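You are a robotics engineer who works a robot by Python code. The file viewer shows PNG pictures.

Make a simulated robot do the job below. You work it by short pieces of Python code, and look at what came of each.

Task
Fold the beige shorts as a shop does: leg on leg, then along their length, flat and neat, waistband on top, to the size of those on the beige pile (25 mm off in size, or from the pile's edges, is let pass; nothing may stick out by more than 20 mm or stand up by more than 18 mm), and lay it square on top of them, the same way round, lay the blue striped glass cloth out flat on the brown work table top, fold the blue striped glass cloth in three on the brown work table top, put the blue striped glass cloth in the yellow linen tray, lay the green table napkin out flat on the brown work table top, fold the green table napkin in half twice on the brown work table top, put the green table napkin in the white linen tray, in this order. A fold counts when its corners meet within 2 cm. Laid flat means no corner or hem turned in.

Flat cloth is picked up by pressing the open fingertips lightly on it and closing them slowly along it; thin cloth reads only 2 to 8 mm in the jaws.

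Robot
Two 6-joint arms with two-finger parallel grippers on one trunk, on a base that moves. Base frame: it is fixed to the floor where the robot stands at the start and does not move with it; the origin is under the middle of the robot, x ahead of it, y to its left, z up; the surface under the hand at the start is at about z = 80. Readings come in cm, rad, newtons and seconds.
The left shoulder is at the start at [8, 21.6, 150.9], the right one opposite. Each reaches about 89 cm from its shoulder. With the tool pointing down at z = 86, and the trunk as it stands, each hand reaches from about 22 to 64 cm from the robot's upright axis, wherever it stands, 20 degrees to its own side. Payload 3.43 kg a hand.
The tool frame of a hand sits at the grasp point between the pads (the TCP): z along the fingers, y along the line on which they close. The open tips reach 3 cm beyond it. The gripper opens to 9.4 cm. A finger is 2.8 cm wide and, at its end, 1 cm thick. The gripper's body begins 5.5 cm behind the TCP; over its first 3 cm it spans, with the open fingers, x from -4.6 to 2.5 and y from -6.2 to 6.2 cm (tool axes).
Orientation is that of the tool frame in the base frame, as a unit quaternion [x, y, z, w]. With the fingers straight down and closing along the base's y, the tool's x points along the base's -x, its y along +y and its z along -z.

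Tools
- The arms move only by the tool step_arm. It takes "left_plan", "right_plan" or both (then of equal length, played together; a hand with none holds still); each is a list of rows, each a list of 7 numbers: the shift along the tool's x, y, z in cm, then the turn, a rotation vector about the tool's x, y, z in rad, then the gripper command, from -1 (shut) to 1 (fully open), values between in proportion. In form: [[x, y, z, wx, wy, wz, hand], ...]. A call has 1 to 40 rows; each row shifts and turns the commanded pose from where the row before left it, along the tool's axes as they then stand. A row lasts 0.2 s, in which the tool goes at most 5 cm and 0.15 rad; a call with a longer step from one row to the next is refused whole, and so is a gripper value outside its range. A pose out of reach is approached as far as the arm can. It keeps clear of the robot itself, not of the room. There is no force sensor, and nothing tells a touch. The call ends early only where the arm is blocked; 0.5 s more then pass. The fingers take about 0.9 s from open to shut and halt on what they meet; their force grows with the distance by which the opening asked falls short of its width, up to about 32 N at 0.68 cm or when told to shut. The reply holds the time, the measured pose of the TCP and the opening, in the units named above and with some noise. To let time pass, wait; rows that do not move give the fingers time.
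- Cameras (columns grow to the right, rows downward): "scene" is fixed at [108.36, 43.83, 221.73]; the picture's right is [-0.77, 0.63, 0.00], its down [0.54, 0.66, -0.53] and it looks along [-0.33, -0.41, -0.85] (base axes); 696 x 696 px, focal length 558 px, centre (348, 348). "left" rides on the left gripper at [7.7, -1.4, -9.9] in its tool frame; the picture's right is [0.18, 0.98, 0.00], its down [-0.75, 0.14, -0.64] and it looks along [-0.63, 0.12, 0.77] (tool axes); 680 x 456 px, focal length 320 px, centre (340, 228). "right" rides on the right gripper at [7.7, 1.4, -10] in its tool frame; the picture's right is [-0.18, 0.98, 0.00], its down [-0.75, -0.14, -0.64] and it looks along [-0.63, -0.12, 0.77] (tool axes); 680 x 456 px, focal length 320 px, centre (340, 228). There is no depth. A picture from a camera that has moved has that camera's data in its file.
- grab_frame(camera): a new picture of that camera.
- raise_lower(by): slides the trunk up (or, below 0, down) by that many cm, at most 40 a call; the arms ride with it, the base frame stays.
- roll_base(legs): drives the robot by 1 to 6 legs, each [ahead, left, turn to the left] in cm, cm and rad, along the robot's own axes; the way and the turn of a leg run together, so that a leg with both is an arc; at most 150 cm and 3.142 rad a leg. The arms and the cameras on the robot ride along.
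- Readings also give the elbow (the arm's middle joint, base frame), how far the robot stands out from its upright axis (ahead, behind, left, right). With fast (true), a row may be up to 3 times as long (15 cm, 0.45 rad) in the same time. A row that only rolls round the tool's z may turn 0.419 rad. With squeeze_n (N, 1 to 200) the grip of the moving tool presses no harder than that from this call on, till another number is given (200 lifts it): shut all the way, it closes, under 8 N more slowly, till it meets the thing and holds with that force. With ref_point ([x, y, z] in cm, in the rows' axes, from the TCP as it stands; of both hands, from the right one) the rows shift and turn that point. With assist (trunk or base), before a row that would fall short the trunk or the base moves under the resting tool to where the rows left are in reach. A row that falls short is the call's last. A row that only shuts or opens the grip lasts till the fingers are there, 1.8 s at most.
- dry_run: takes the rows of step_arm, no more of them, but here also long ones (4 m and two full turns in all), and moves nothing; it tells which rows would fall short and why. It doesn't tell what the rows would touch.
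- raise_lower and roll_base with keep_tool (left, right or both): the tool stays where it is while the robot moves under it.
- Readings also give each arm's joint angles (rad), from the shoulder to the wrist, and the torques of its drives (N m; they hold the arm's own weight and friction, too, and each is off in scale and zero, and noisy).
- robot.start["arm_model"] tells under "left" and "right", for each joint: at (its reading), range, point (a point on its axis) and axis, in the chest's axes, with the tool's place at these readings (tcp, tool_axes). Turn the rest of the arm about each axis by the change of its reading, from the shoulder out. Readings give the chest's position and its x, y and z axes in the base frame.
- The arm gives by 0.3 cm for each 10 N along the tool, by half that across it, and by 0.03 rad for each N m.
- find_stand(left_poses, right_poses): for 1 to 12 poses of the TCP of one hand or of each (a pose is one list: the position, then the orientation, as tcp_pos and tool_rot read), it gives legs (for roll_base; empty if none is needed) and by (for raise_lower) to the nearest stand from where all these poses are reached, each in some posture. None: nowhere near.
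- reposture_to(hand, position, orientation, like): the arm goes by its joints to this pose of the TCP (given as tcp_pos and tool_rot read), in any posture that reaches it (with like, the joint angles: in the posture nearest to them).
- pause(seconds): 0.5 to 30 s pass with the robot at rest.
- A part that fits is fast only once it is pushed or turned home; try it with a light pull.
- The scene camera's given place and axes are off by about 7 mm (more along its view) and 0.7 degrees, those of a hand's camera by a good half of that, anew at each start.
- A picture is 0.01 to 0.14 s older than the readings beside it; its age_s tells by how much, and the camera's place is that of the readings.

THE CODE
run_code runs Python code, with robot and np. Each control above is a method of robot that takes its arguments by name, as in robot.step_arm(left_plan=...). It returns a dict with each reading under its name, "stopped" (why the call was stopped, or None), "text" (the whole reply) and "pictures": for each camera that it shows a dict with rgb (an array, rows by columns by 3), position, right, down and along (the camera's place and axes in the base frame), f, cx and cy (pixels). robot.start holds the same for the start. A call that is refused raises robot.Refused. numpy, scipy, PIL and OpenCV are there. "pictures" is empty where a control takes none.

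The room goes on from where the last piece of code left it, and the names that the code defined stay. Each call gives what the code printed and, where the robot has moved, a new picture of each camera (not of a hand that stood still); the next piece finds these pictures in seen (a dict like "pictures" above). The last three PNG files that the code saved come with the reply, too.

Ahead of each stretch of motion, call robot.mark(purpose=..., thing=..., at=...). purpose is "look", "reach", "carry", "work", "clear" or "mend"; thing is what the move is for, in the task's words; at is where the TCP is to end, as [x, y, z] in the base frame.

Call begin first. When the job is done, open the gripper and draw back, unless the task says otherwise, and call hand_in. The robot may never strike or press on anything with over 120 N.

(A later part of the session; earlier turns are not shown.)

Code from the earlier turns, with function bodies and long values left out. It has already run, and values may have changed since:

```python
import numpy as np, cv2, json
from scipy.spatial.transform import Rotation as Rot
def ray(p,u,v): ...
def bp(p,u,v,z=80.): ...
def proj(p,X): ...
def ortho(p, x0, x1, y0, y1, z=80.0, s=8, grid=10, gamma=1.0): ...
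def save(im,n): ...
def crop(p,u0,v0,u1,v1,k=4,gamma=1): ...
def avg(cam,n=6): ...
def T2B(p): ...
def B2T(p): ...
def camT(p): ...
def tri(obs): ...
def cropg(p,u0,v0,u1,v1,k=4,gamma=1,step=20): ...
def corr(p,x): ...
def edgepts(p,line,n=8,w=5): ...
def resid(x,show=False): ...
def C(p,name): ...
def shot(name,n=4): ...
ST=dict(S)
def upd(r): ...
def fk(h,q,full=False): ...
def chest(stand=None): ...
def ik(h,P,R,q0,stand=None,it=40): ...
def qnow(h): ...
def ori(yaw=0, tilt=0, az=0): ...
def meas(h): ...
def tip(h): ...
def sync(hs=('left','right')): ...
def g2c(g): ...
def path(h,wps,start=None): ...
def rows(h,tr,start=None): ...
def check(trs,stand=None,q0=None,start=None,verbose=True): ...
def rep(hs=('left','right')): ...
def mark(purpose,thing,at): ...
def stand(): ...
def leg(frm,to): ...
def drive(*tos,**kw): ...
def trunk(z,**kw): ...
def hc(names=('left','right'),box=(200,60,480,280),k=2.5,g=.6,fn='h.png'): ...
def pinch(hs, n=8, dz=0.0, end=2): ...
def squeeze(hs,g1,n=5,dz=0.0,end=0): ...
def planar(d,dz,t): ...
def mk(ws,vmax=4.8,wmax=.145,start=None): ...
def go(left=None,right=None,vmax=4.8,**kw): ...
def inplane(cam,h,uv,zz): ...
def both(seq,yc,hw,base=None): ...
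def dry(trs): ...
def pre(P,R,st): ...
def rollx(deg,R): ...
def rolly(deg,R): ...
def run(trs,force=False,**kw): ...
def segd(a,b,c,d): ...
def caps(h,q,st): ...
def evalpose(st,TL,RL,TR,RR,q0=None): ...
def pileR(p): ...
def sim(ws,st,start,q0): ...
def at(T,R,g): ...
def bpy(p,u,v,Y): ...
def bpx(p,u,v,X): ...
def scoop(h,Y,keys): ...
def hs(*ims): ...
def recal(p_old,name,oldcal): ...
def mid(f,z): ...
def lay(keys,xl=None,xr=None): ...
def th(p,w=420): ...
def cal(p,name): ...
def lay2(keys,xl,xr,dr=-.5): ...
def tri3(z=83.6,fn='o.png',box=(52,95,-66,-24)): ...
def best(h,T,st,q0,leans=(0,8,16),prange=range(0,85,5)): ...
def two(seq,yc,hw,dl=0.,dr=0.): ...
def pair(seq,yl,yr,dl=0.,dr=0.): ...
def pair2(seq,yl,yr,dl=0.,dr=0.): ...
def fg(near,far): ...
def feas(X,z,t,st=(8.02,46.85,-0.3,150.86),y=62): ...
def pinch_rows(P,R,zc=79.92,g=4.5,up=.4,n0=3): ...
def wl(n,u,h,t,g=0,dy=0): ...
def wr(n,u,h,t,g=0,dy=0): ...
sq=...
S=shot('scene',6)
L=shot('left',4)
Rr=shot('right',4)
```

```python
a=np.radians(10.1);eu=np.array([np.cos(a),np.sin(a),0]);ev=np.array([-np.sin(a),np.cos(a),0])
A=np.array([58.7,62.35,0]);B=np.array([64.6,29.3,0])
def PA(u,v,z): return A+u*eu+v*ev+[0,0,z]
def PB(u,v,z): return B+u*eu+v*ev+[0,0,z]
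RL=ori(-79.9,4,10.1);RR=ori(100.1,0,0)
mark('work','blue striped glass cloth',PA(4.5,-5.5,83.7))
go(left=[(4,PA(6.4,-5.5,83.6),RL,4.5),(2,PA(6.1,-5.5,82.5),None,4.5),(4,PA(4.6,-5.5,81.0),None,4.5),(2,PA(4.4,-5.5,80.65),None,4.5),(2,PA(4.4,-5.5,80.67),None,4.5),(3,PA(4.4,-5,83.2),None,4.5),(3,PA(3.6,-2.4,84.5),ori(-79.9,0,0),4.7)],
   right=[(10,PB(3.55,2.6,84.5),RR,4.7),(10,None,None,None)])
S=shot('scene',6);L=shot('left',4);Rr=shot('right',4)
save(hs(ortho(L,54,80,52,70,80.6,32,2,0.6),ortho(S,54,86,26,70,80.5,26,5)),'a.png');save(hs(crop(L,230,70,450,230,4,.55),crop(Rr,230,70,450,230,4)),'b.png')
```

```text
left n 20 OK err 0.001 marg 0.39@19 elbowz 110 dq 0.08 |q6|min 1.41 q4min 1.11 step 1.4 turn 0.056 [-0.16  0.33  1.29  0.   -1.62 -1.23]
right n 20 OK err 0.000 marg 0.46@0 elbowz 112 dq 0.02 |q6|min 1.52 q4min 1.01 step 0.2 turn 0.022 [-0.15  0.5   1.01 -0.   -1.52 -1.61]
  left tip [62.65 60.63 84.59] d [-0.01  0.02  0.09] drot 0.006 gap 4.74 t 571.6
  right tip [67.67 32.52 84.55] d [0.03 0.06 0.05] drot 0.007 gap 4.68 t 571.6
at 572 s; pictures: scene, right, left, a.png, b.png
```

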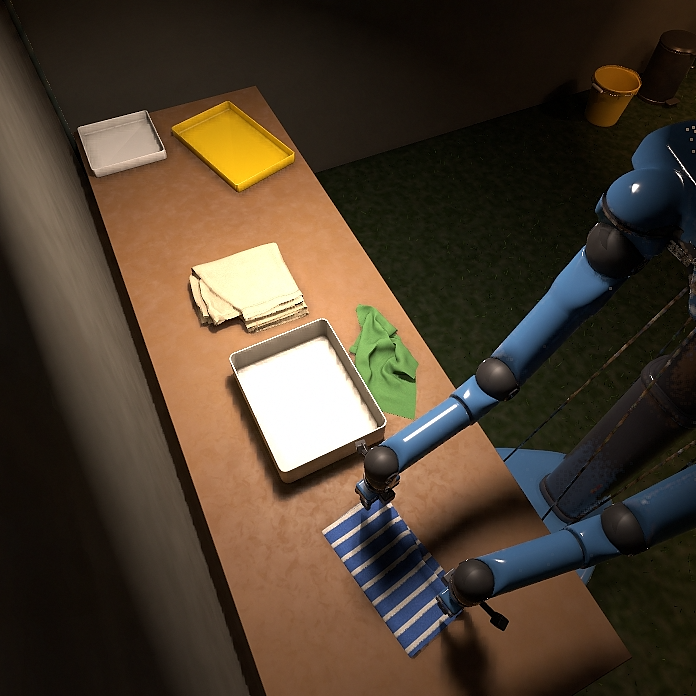

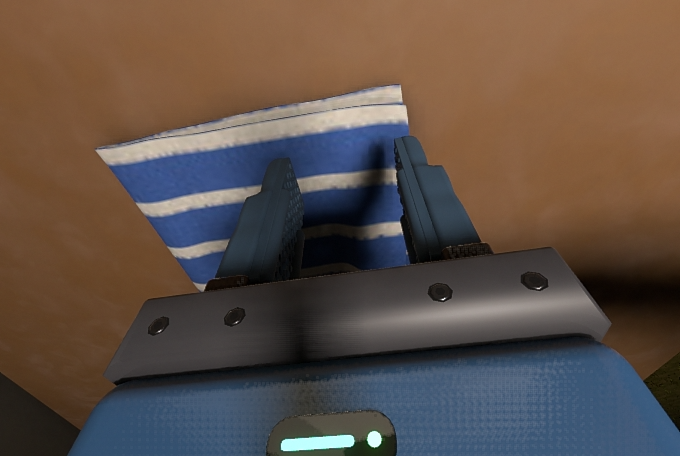

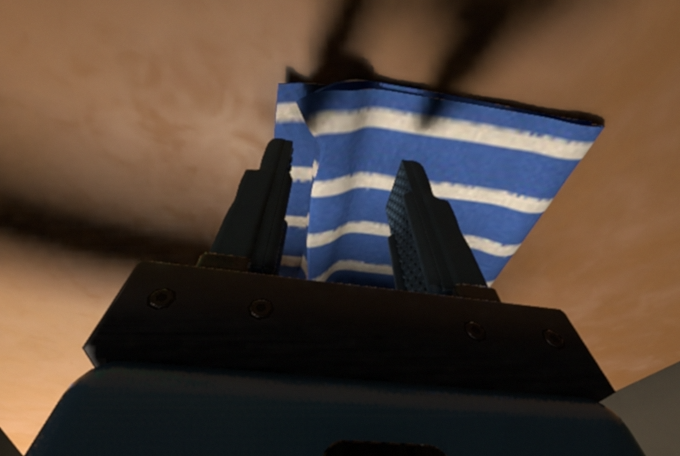

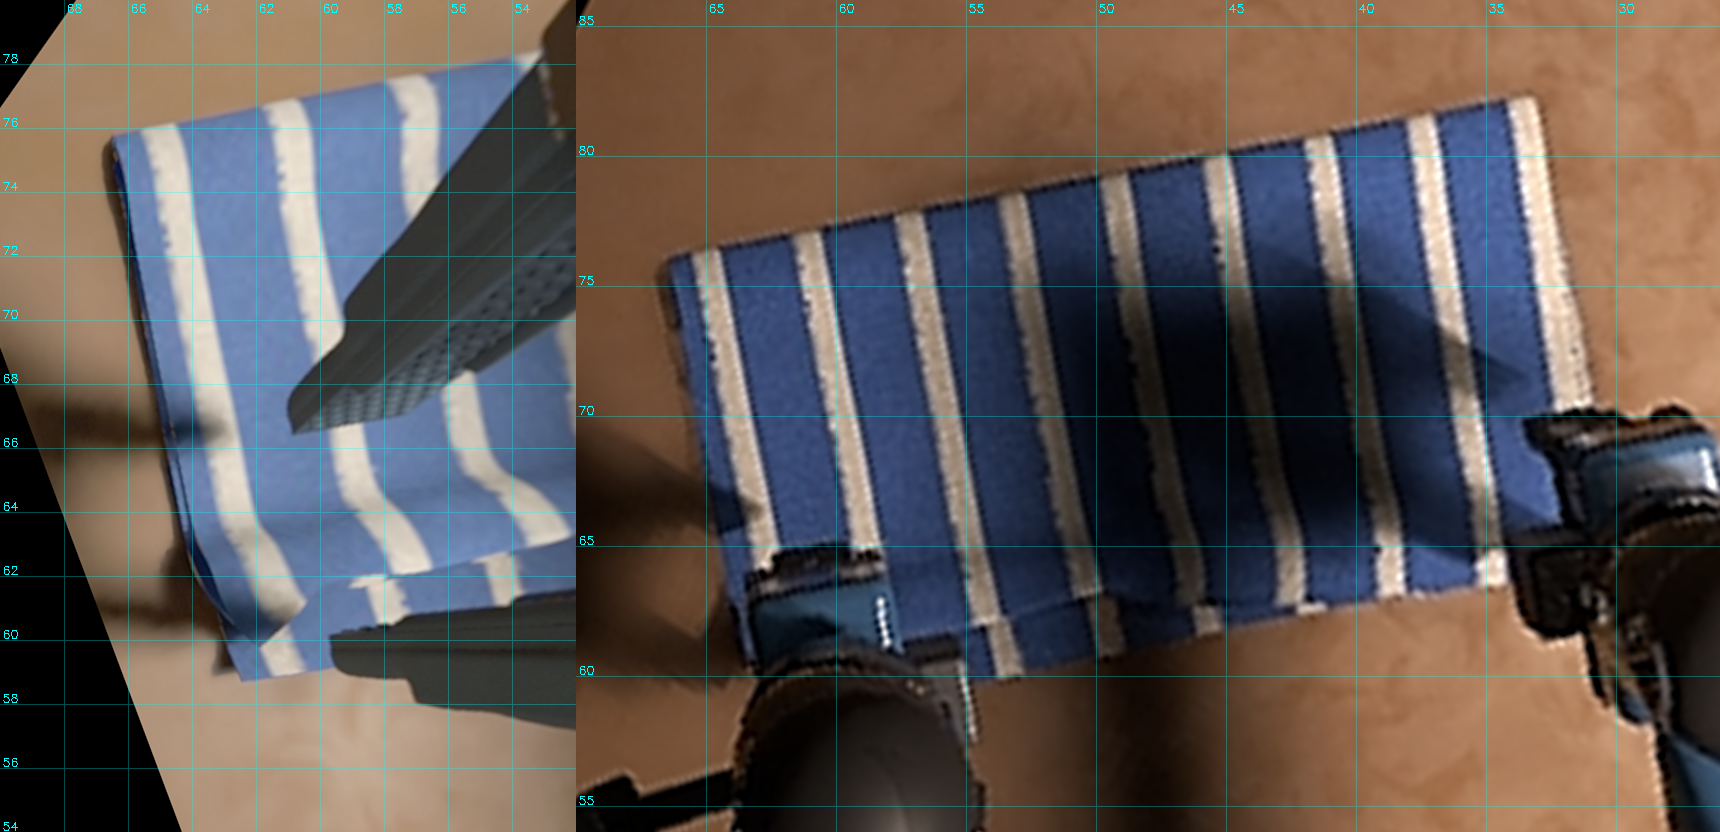

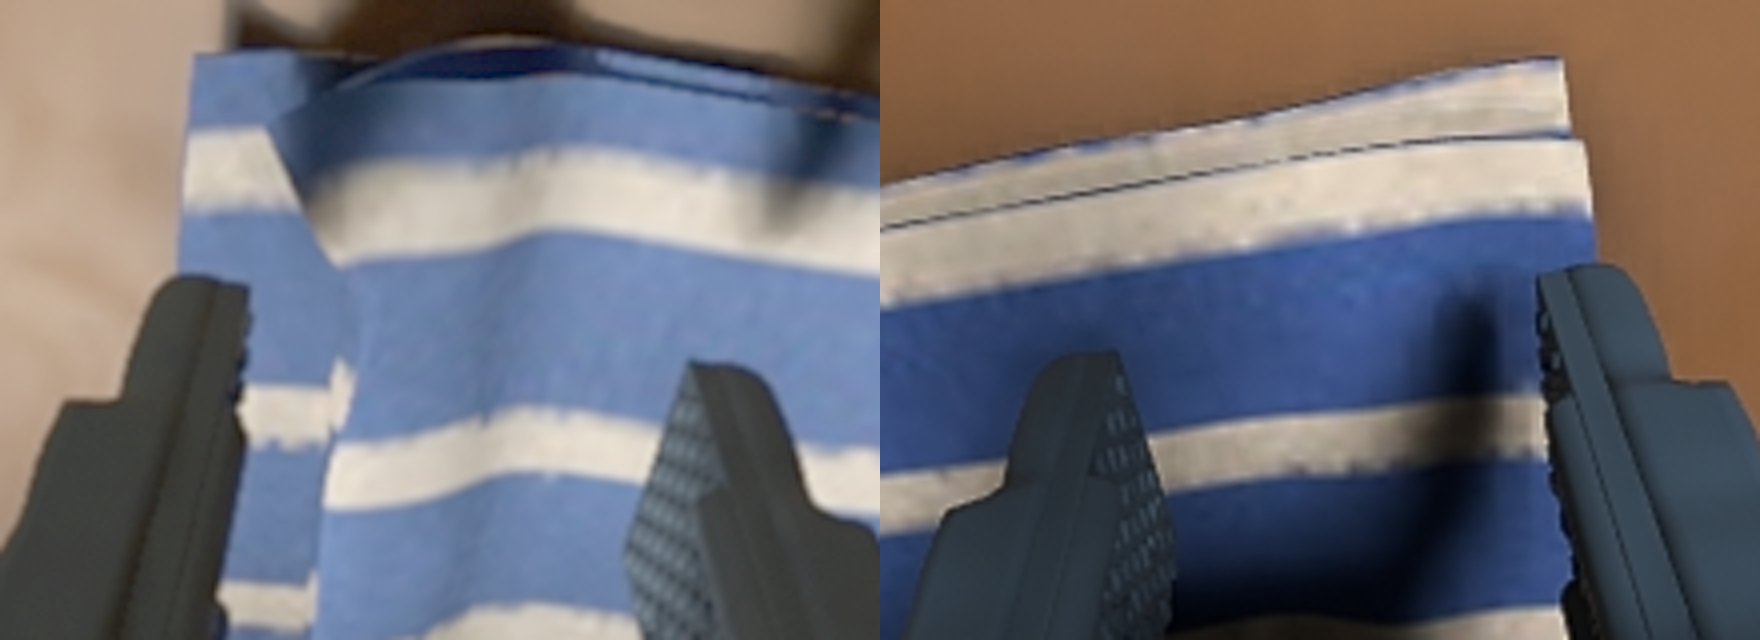

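```python
upd(robot.pause(seconds=1.5))
S=shot('scene',8)
save(cropg(S,160,90,310,200,10,.9,10),'a.png');save(cropg(S,65,100,180,190,10,.9,10),'b.png')
print('bucket',bp(S,603,118,0).round(0),'bin',bp(S,660,97,0).round(0))
```

```text
bucket [-198. -146.    0.] bin [-249. -148.   -0.]
at 573 s; pictures: scene, a.png, b.png
```

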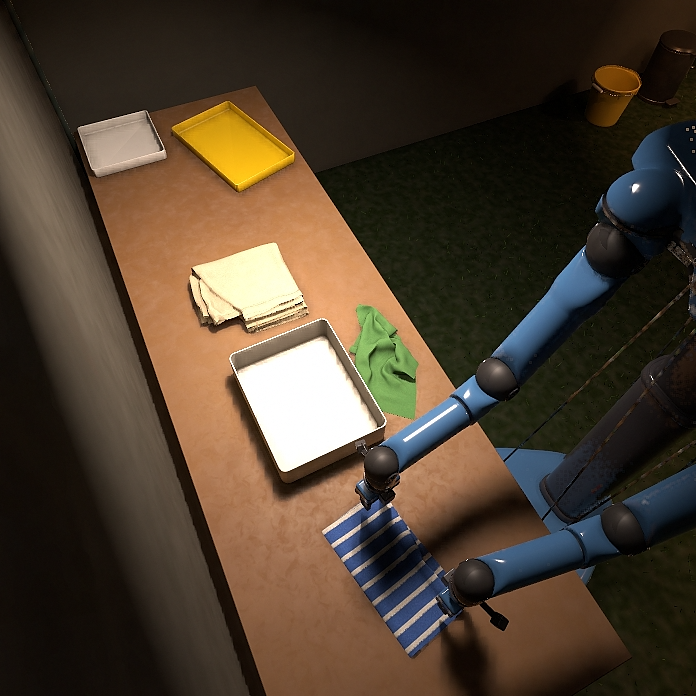

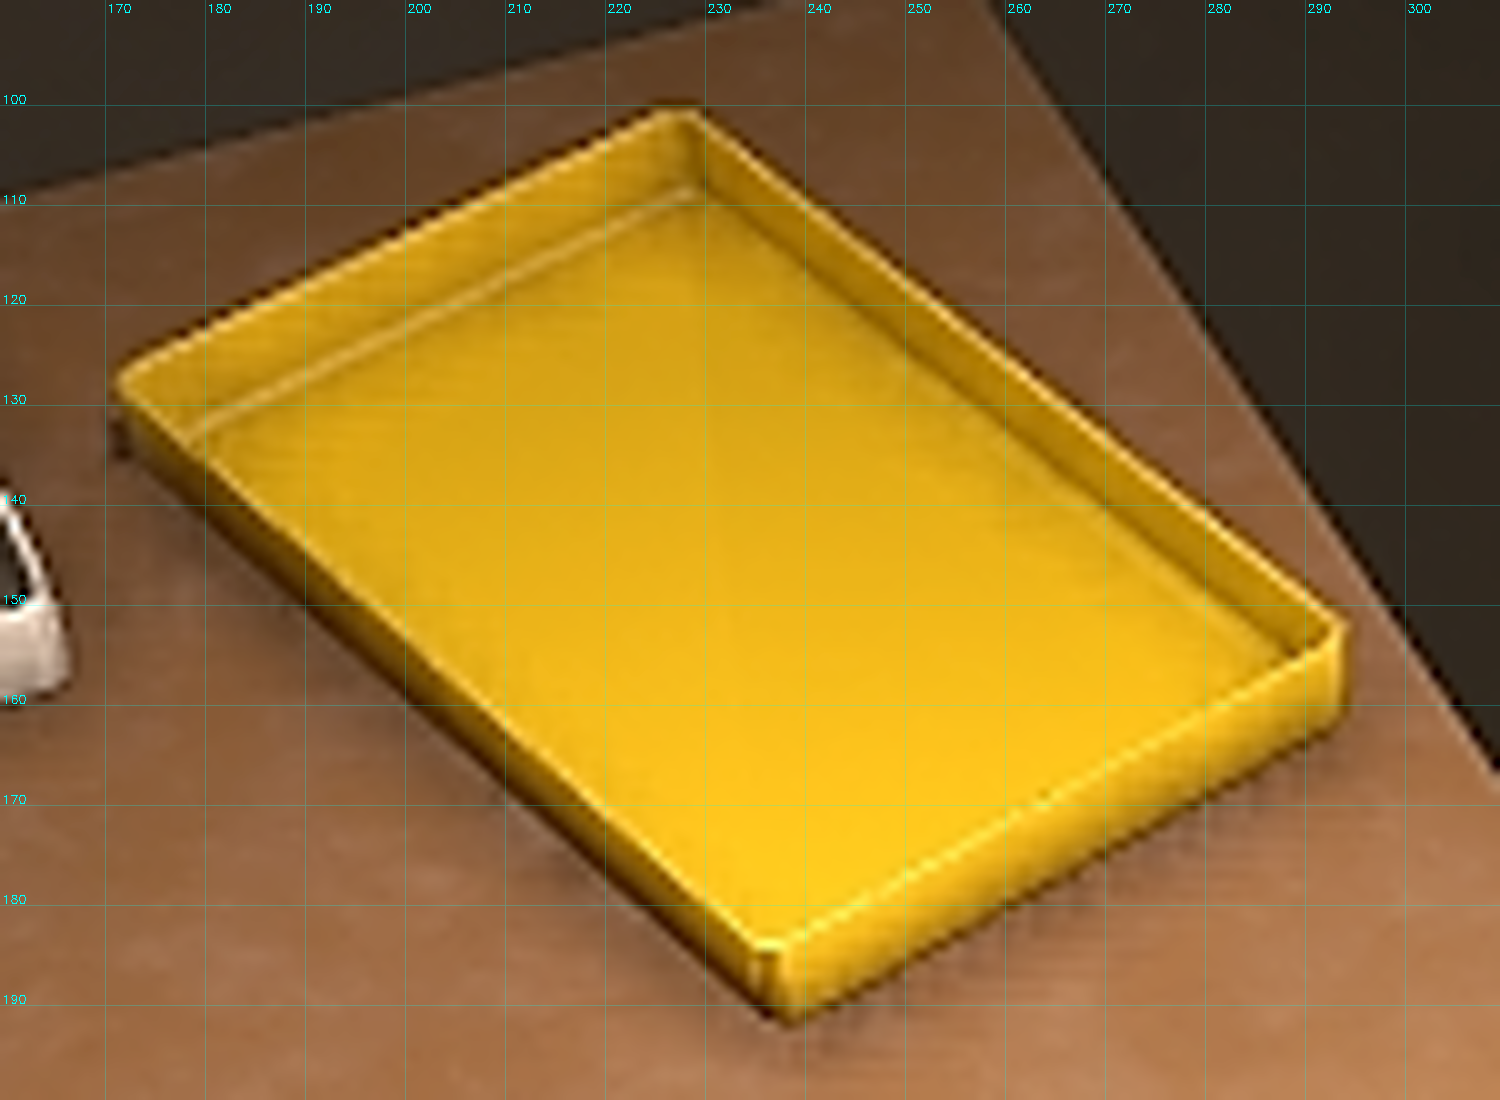

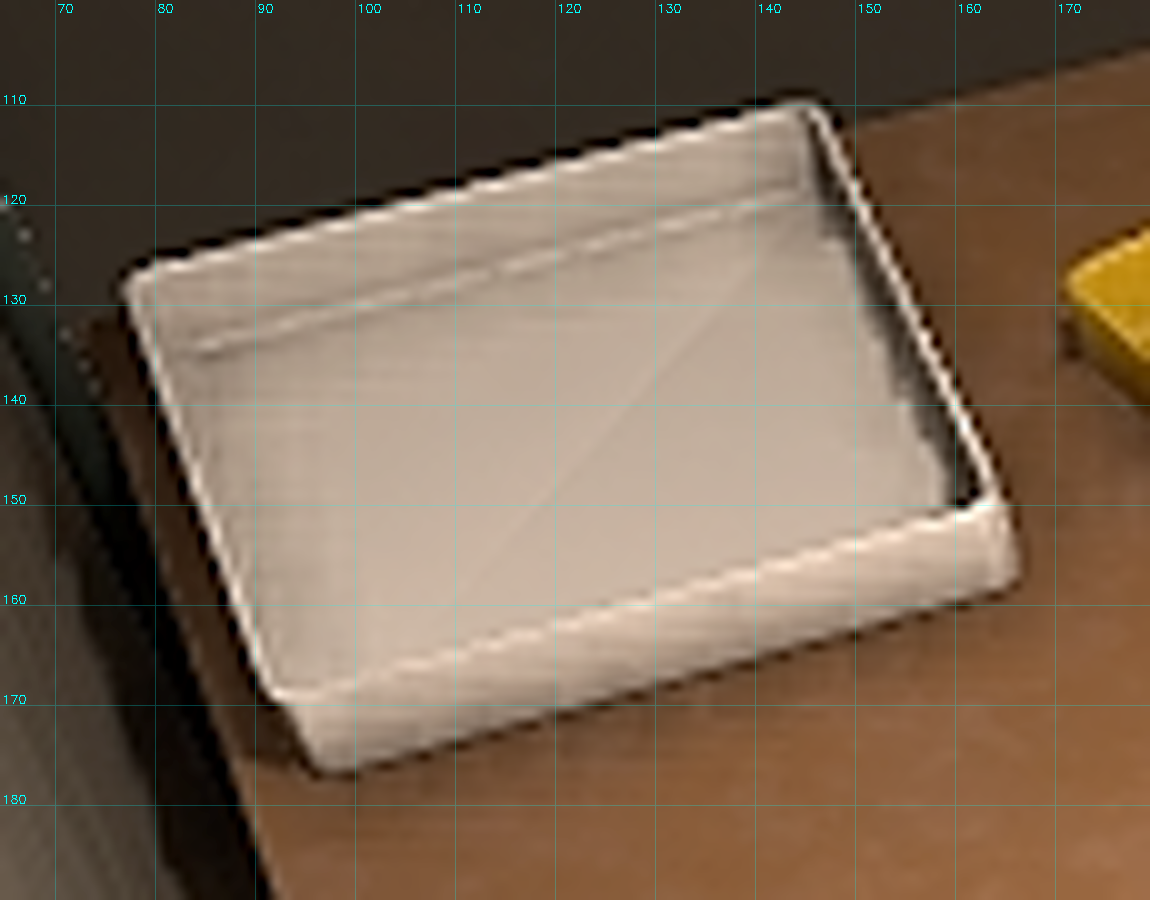

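```python
print('yellow base',bp(S,238.5,192,80.1).round(1),bp(S,295,160.5,80.1).round(1))
for z in(83.5,84.2,85):
    c=[bp(S,u,v,z)[:2].round(1) for u,v in((236,184.8),(295,152.5),(227.5,99.5),(170.3,127.5))];print(z,c,np.mean(c,0),np.linalg.norm(c[0]-c[1]).round(1),np.linalg.norm(c[1]-c[2]).round(1),np.degrees(np.arctan2(*(c[0]-c[1])[::-1])).round(1))
print('white base',bp(S,96,177.5,80.1).round(1),bp(S,167,158,80.1).round(1))
for z in(83.5,84.2,85):
    c=[bp(S,u,v,z)[:2].round(1) for u,v in((92.3,170),(164.7,149.3),(146,109.3),(76.7,127.3))];print(z,c,np.mean(c,0),np.linalg.norm(c[0]-c[1]).round(1),np.linalg.norm(c[1]-c[2]).round(1),np.degrees(np.arctan2(*(c[0]-c[1])[::-1])).round(1))
print(S['position'])
```

```text
yellow base [ 59.1 -88.9  80.1] [ 33.9 -96.3  80.1]
83.5 [array([ 59.5, -89. ]), array([ 33.6, -96.5]), array([  45.4, -137.7]), array([  71.3, -129.7])] [  52.45  -113.225] 27.0 42.9 16.1
84.2 [array([ 59.7, -88.2]), array([ 33.9, -95.6]), array([  45.7, -136.7]), array([  71.5, -128.7])] [  52.7 -112.3] 26.8 42.8 16.0
85 [array([ 59.9, -87.2]), array([ 34.2, -94.7]), array([  46. , -135.5]), array([  71.6, -127.6])] [  52.925 -111.25 ] 26.8 42.5 16.3
white base [ 103.5 -117.6   80.1] [  77.1 -117.5   80.1]
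83.5 [array([ 103.6, -117.6]), array([  76.9, -118.1]), array([  76.7, -144.7]), array([ 103.6, -144.4])] [  90.2 -131.2] 26.7 26.6 1.1
84.2 [array([ 103.5, -116.7]), array([  77. , -117.2]), array([  76.8, -143.6]), array([ 103.5, -143.3])] [  90.2 -130.2] 26.5 26.4 1.1
85 [array([ 103.5, -115.6]), array([  77.1, -116.1]), array([  76.9, -142.3]), array([ 103.5, -142.1])] [  90.25  -129.025] 26.4 26.2 1.1
[ 95.10429381  66.92944323 220.1937565 ]
at 573 s; pictures: none, as the robot has not moved
```

```python
mark('reach','blue striped glass cloth',[72,63.5,83])
trunk(130,keep_tool='both')
RL=ori(-79.9,0,0);RR=ori(100.1,0,0)
def pinch3(P,R,zc=80.12,g=4.7):
    P=np.array(P,float)
    return [(5,np.r_[P-[1.5,.3],83.8],R,g),(2,np.r_[P,81.5],R,g),(2,np.r_[P,zc],R,g),(1,np.r_[P,zc-.02],R,g),(6,np.r_[P,zc+.04],R,1.9)]
go(left=pinch3([72.0,63.5],RL),right=pinch3([77.1,34.3],RR))
L=shot('left',4);Rr=shot('right',4)
save(hs(crop(L,230,70,450,230,4,.55),crop(Rr,230,70,450,230,4)),'b.png')
```

```text
trunk 131.4 None
left n 16 OK err 0.001 marg 0.03@0 elbowz 99 dq 0.10 |q6|min 1.68 q4min 1.06 step 2.2 turn 0.001 [-0.08  0.62  1.06  0.   -1.68 -1.31]
right n 16 OK err 0.001 marg 0.13@0 elbowz 102 dq 0.14 |q6|min 1.42 q4min 0.50 step 2.2 turn 0.001 [-0.15  0.91  0.5  -0.   -1.42 -1.6 ]
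  left tip [72.05 63.51 80.39] d [0.03 0.01 0.23] drot 0.007 gap 1.79 t 581.2
  right tip [77.13 34.38 80.39] d [0.03 0.07 0.23] drot 0.005 gap 1.86 t 581.2
at 581 s; pictures: scene, right, left, b.png
```

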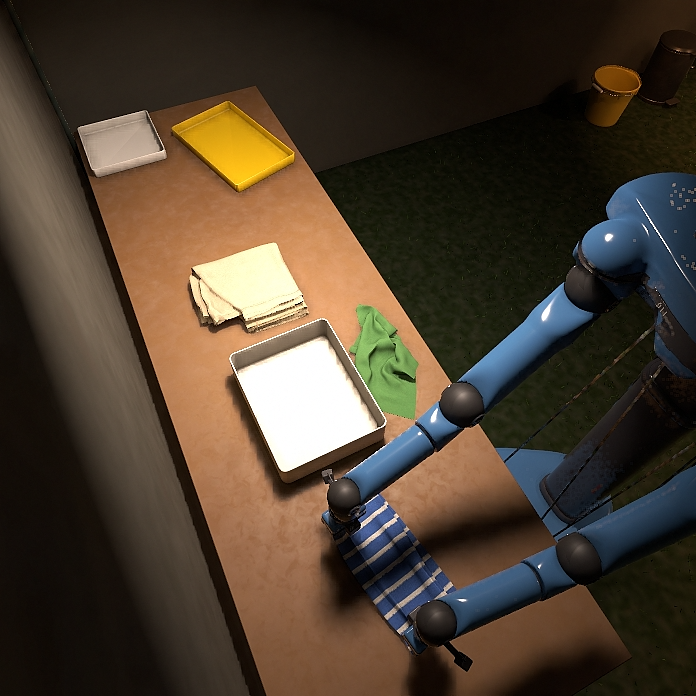

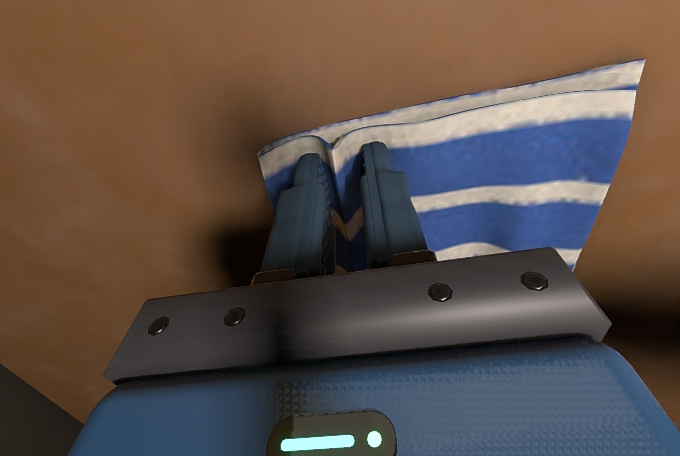

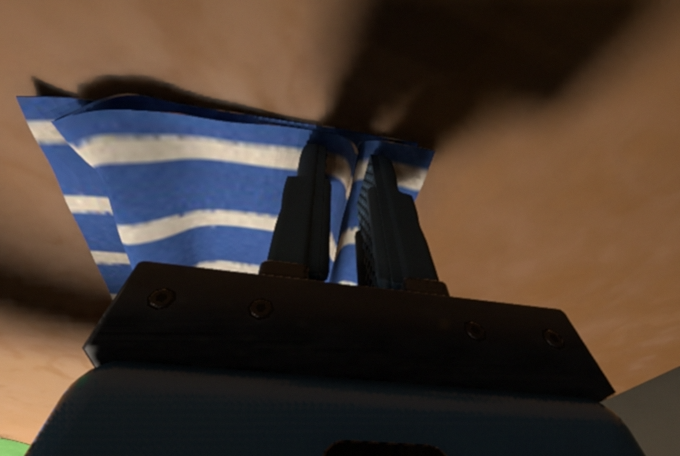

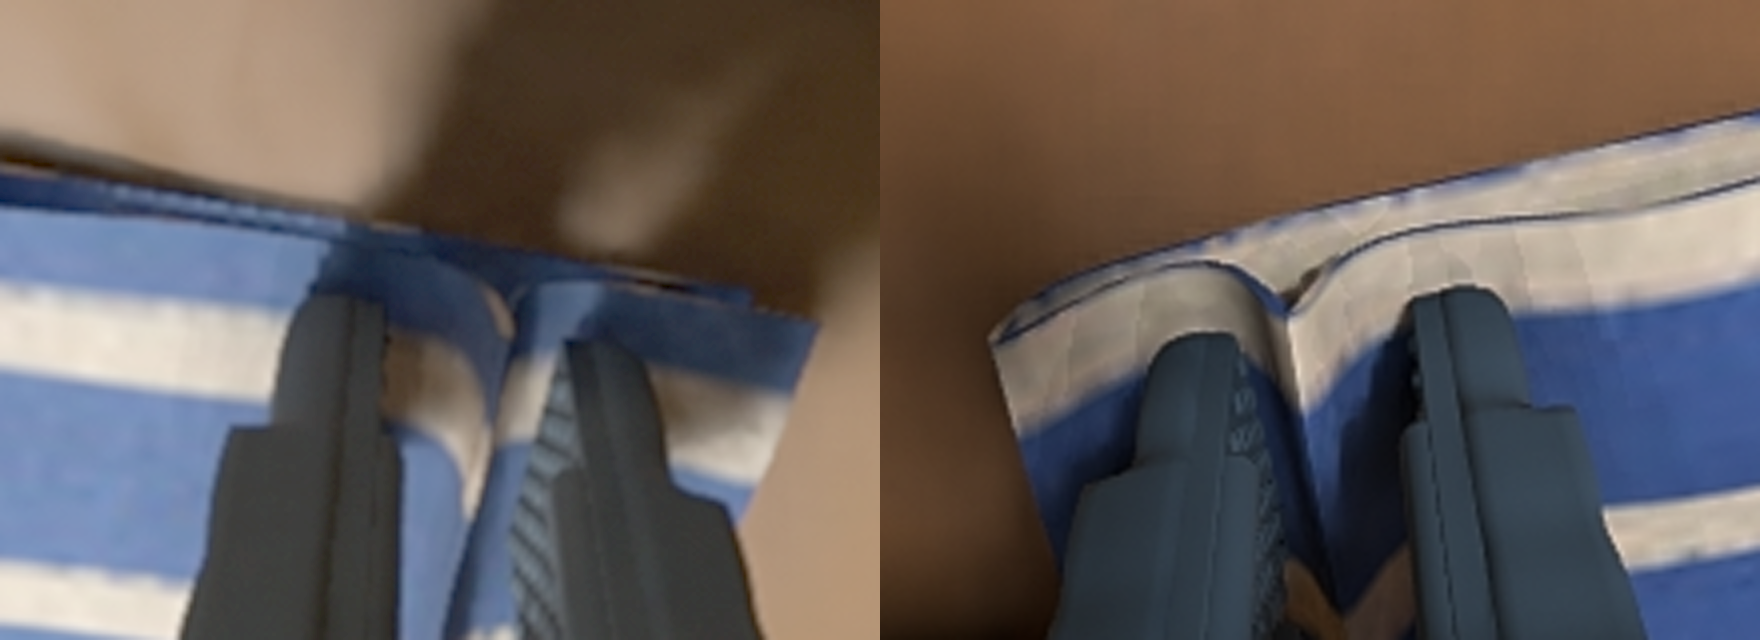

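```python
def orthoF(p,O,ang,u0,u1,v0,v1,z=80.5,s=30,grid=2,gamma=1.0):
    a=np.radians(ang);Rz=Rot.from_euler('z',-a).as_matrix();q=dict(p);O=np.array([O[0],O[1],0.])
    q['position']=Rz@(np.array(p['position'])-O)
    for k in('right','down','along'): q[k]=Rz@np.array(p[k])
    return ortho(q,u0,u1,v0,v1,z,s,grid,gamma)
S=shot('scene',6)
save(hs(orthoF(L,A,10.1,-2,20,-12,3,80.5,40,2,.6),orthoF(Rr,B,10.1,-2,20,-3,12,80.5,40,2)),'a.png');save(orthoF(S,B,10.1,-3,21,-3,37,80.5,30,2,.8),'b.png')
```

```text
at 581 s; pictures: a.png, b.png
```

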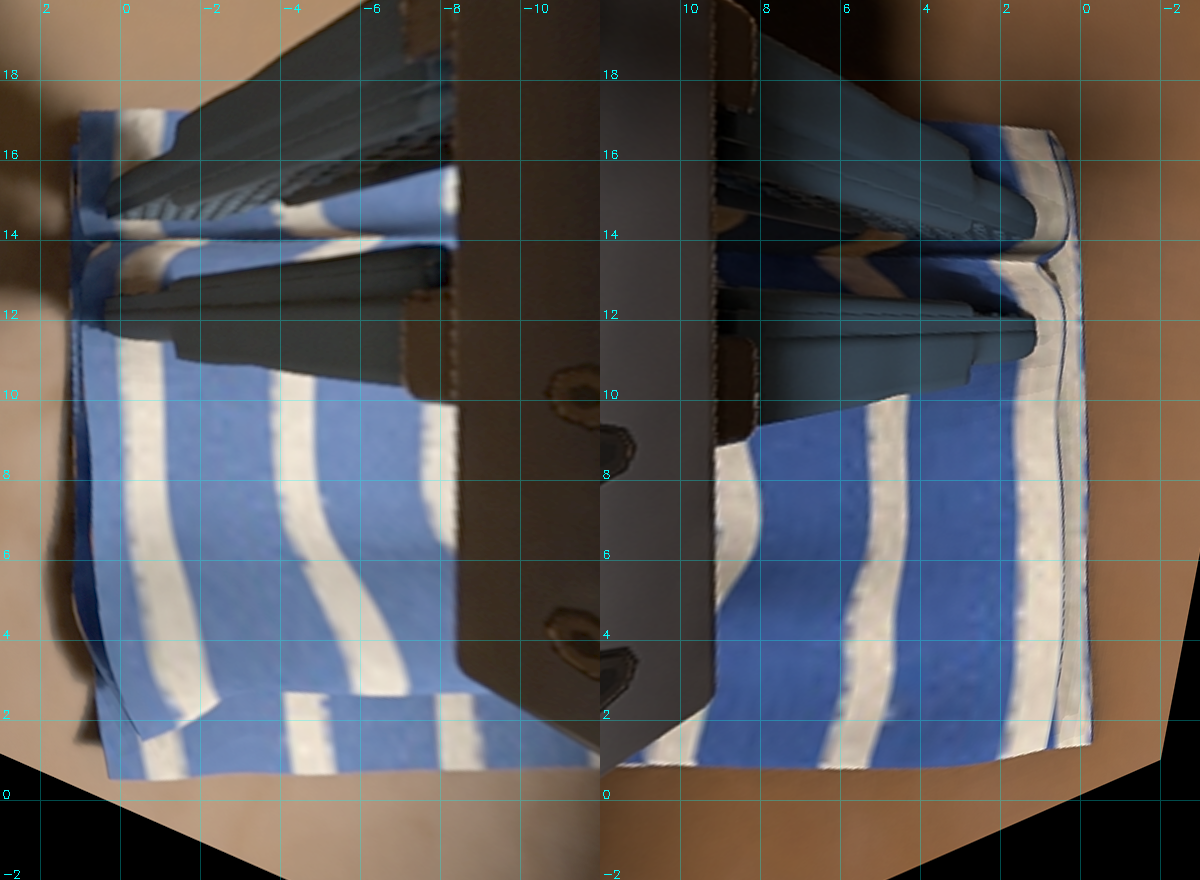

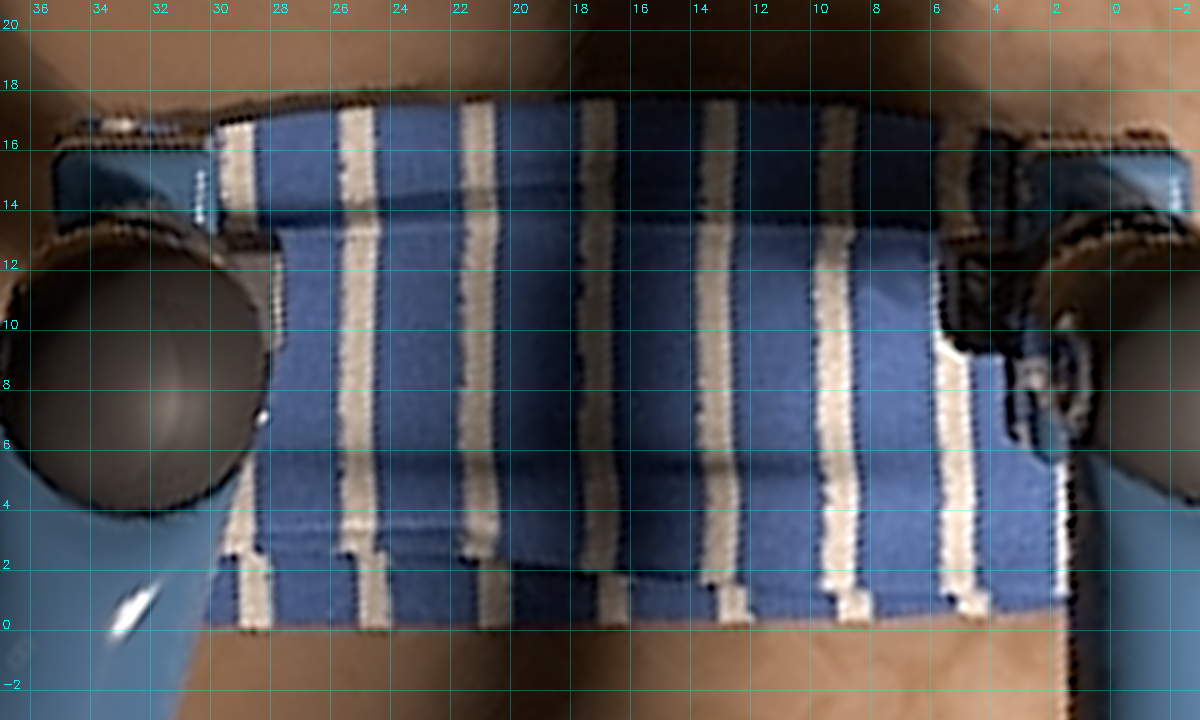

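```python
mark('mend','blue striped glass cloth',[74,64,86])
def unp(P): 
    P=np.array(P,float);return [(7,np.r_[P,80.2],None,5.0),(2,np.r_[P,80.22],None,5.0),(3,np.r_[P,82.8],None,5.0)]
go(left=unp([72.0,63.5]),right=unp([77.1,34.3]))
S=shot('scene',6);L=shot('left',4);Rr=shot('right',4)
save(hs(orthoF(L,A,10.1,-2,20,-12,3,80.5,40,2,.6),orthoF(Rr,B,10.1,-2,20,-3,12,80.5,40,2)),'a.png');save(orthoF(S,B,10.1,-3,21,-3,37,80.5,30,2,.8),'b.png')
```

```text
left n 12 OK err 0.001 marg 0.26@11 elbowz 104 dq 0.04 |q6|min 1.67 q4min 1.04 step 1.2 turn 0.000 [-0.08  0.63  1.12  0.   -1.75 -1.31]
right n 12 OK err 0.001 marg 0.41@5 elbowz 111 dq 0.09 |q6|min 1.39 q4min 0.45 step 1.2 turn 0.000 [-0.15  0.89  0.64 -0.   -1.53 -1.6 ]
  left tip [72.01 63.4  82.62] d [ 0.01 -0.1  -0.18] drot 0.002 gap 5.03 t 589.6
  right tip [76.97 34.37 82.81] d [-0.14  0.08  0.01] drot 0.003 gap 4.96 t 589.6
at 590 s; pictures: scene, right, left, a.png, b.png
```

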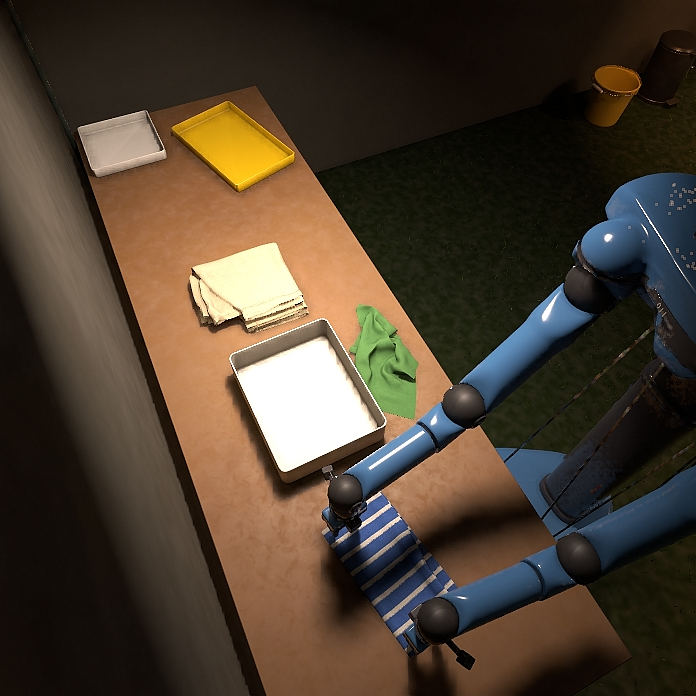

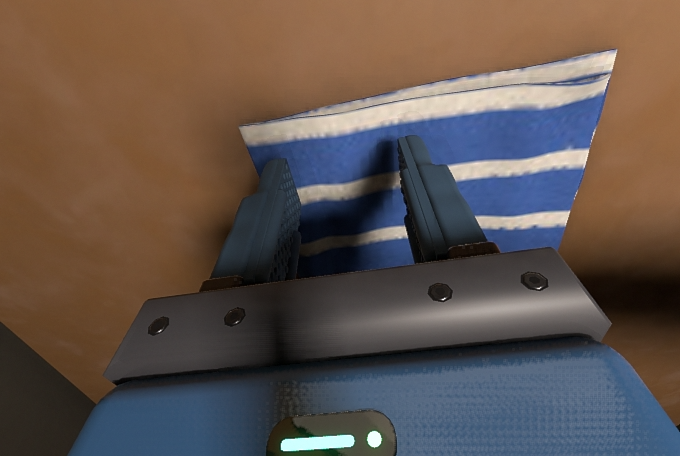

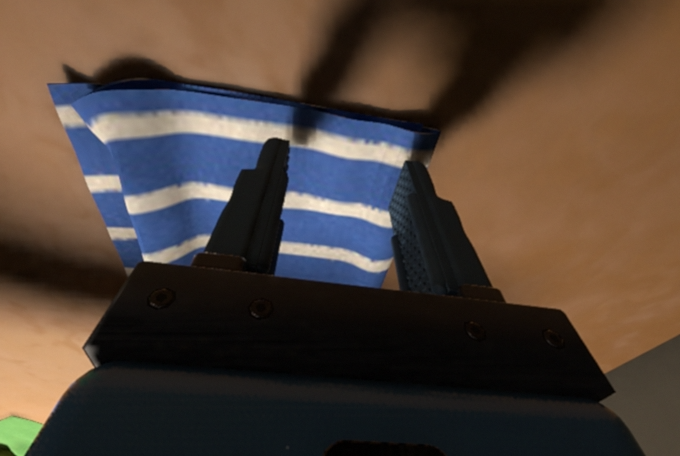

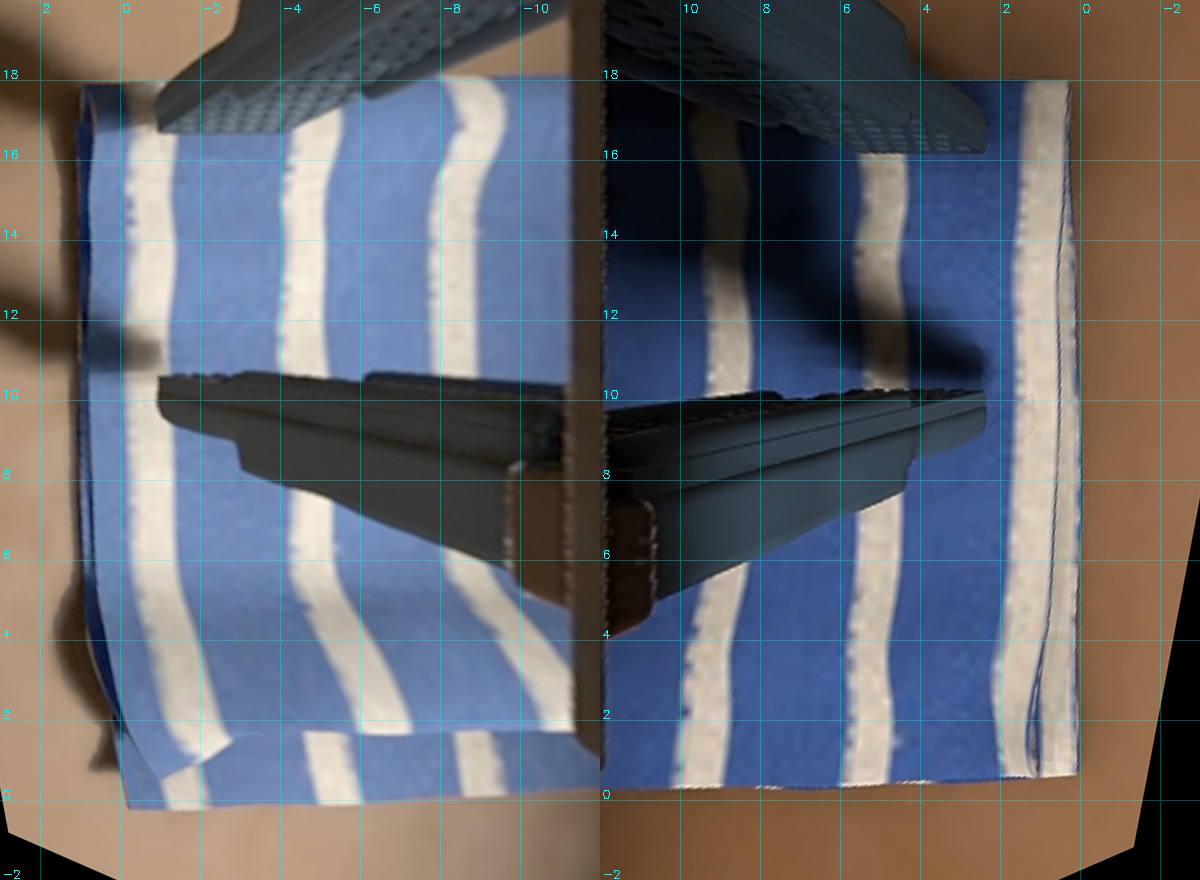

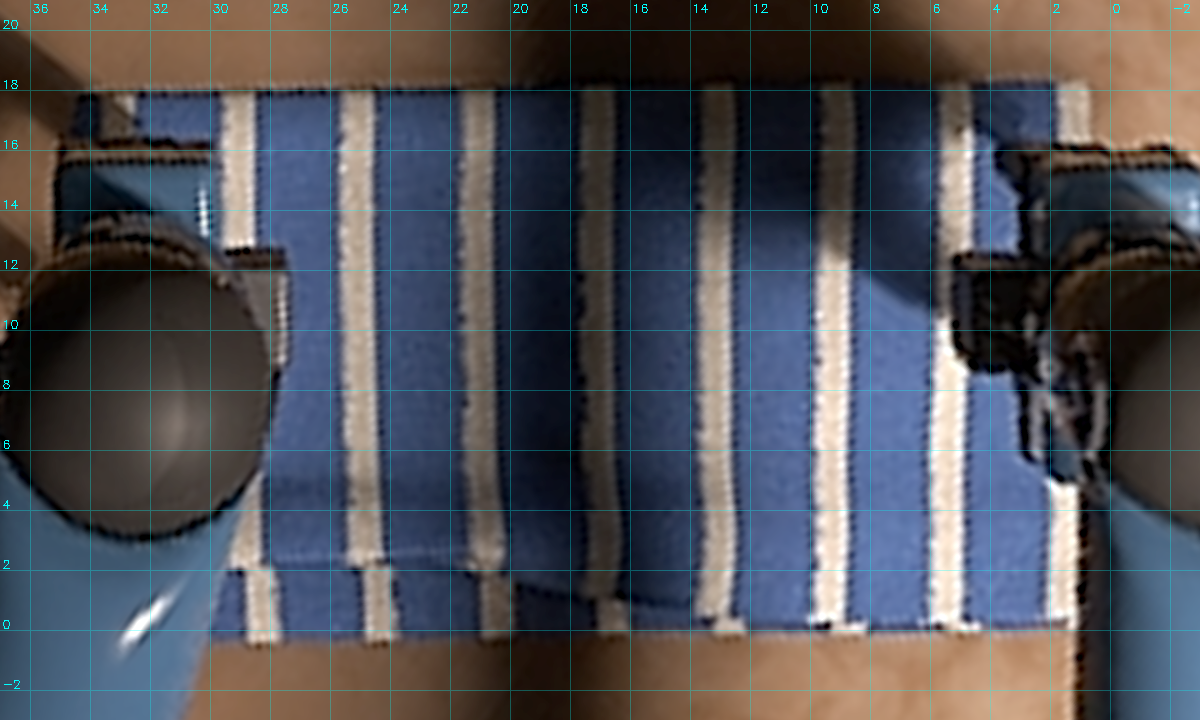

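```python
q0={h:qnow(h) for h in('left','right')}
RLs=lambda t: ori(-79.9,t,10.1);RRs=lambda t: ori(100.1,t,10.1)
for st in[(8,46.85,0,131.4),(8,46.85,0,125),(8,46.85,0,121),(10,46.85,6,131.4),(10,46.85,6,127),(10,44,6,127),(11,44,6,131.4)]:
    o1,_=evalpose(st,PA(16,-1.3,80),RLs(-1.8),PB(16,2.5,80),RRs(-1.8),q0);o2,_=evalpose(st,PA(13.5,-1.3,80),RLs(-4),PB(13.5,2.5,80),RRs(-4),q0)
    print(st,[round(o[h][0],2) for o in(o1,o2) for h in o])
print({k:v for k,v in ST.items() if 'stand' in k or 'out' in k or 'reach' in k or 'extent' in k}); print(list(ST.keys()))
```

```text
(8, 46.85, 0, 131.4) [np.float64(0.42), np.float64(-10.37), np.float64(0.31), np.float64(-5.57)]
(8, 46.85, 0, 125) [np.float64(0.21), np.float64(-4.92), np.float64(0.14), np.float64(0.2)]
(8, 46.85, 0, 121) [np.float64(0.07), np.float64(0.16), np.float64(0.0), np.float64(0.15)]
(10, 46.85, 6, 131.4) [np.float64(0.38), np.float64(0.25), np.float64(0.35), np.float64(0.39)]
(10, 46.85, 6, 127) [np.float64(0.22), np.float64(0.34), np.float64(0.17), np.float64(0.24)]
(10, 44, 6, 127) [np.float64(0.25), np.float64(0.34), np.float64(0.19), np.float64(0.26)]
(11, 44, 6, 131.4) [np.float64(0.33), np.float64(0.3), np.float64(0.29), np.float64(0.29)]
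{'stands out': [74.2, 39.5, 37.5, 35.5], "left joints allow a turn about the tool's z of": [1.571, -4.189], "right joints allow a turn about the tool's z of": [4.538, -1.396], 'left hand out of reach, approached as far as the arm can': 'row 1'}
['stopped', 'text', 't', 'left_tcp_pos', 'left_tool_rot', 'left_finger_gap', 'left_joint angles', 'left_joint torques', 'left_elbow', 'right_tcp_pos', 'right_tool_rot', 'right_finger_gap', 'right_joint angles', 'right_joint torques', 'right_elbow', 'trunk travel left (down, up)', 'robot x, y, heading', 'stands out', 'chest position', 'chest axes', 'pictures', 'arm_model', "left joints allow a turn about the tool's z of", "right joints allow a turn about the tool's z of", 'left hand out of reach, approached as far as the arm can', 'cut short']
at 590 s; pictures: none, as the robot has not moved
```

```python
mark('reach','blue striped glass cloth',PA(13.3,-1.3,83))
drive((9.8,46.85,6),keep_tool='both');rep()
def scoop(F,v,Rf,ui,gs,zc=80.03):
    # inner face stays at ui; outer tip 0.2 lower
    out=[]
    for n,g,z in gs:
        t=-np.degrees(np.arctan(.2/(g+1.2)))
        out.append((n,F(ui+g/2,v,z if z else zc),Rf(t),g))
    return out
gs=[(3,6.2,82.6),(2,6.2,81.0),(2,6.2,None),(1,6.2,80.01),(4,4.2,None),(4,2.2,None)]
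go(left=scoop(PA,-1.3,RLs,12.8,gs),right=scoop(PB,2.5,RRs,12.9,gs))
L=shot('left',4);Rr=shot('right',4)
save(hs(crop(L,230,70,450,230,4,.55),crop(Rr,230,70,450,230,4)),'b.png')
```

```text
drive [[1.63, -0.01, 0.11]] stopped None stand [ 9.7 46.9] 6.1 deg z 131.4 dt 2.0
  left tip [71.98 63.46 82.71] d [0. 0. 0.] drot 0.000 gap 5.03 t 591.6
  right tip [76.94 34.41 82.85] d [0. 0. 0.] drot 0.000 gap 4.96 t 591.6
left n 16 OK err 0.001 marg 0.30@0 elbowz 106 dq 0.11 |q6|min 1.55 q4min 0.72 step 1.3 turn 0.013 [-0.2   0.74  0.83  0.02 -1.63 -1.3 ]
right n 16 OK err 0.001 marg 0.32@0 elbowz 107 dq 0.14 |q6|min 1.48 q4min 0.58 step 1.5 turn 0.010 [-0.03  0.79  0.73 -0.   -1.58 -1.61]
  left tip [72.69 63.41 80.2 ] d [ 0.07 -0.11  0.18] drot 0.005 gap 1.99 t 595.5
  right tip [77.97 34.36 80.26] d [0.01 0.15 0.24] drot 0.004 gap 2.11 t 595.5
at 595 s; pictures: scene, right, left, b.png
```

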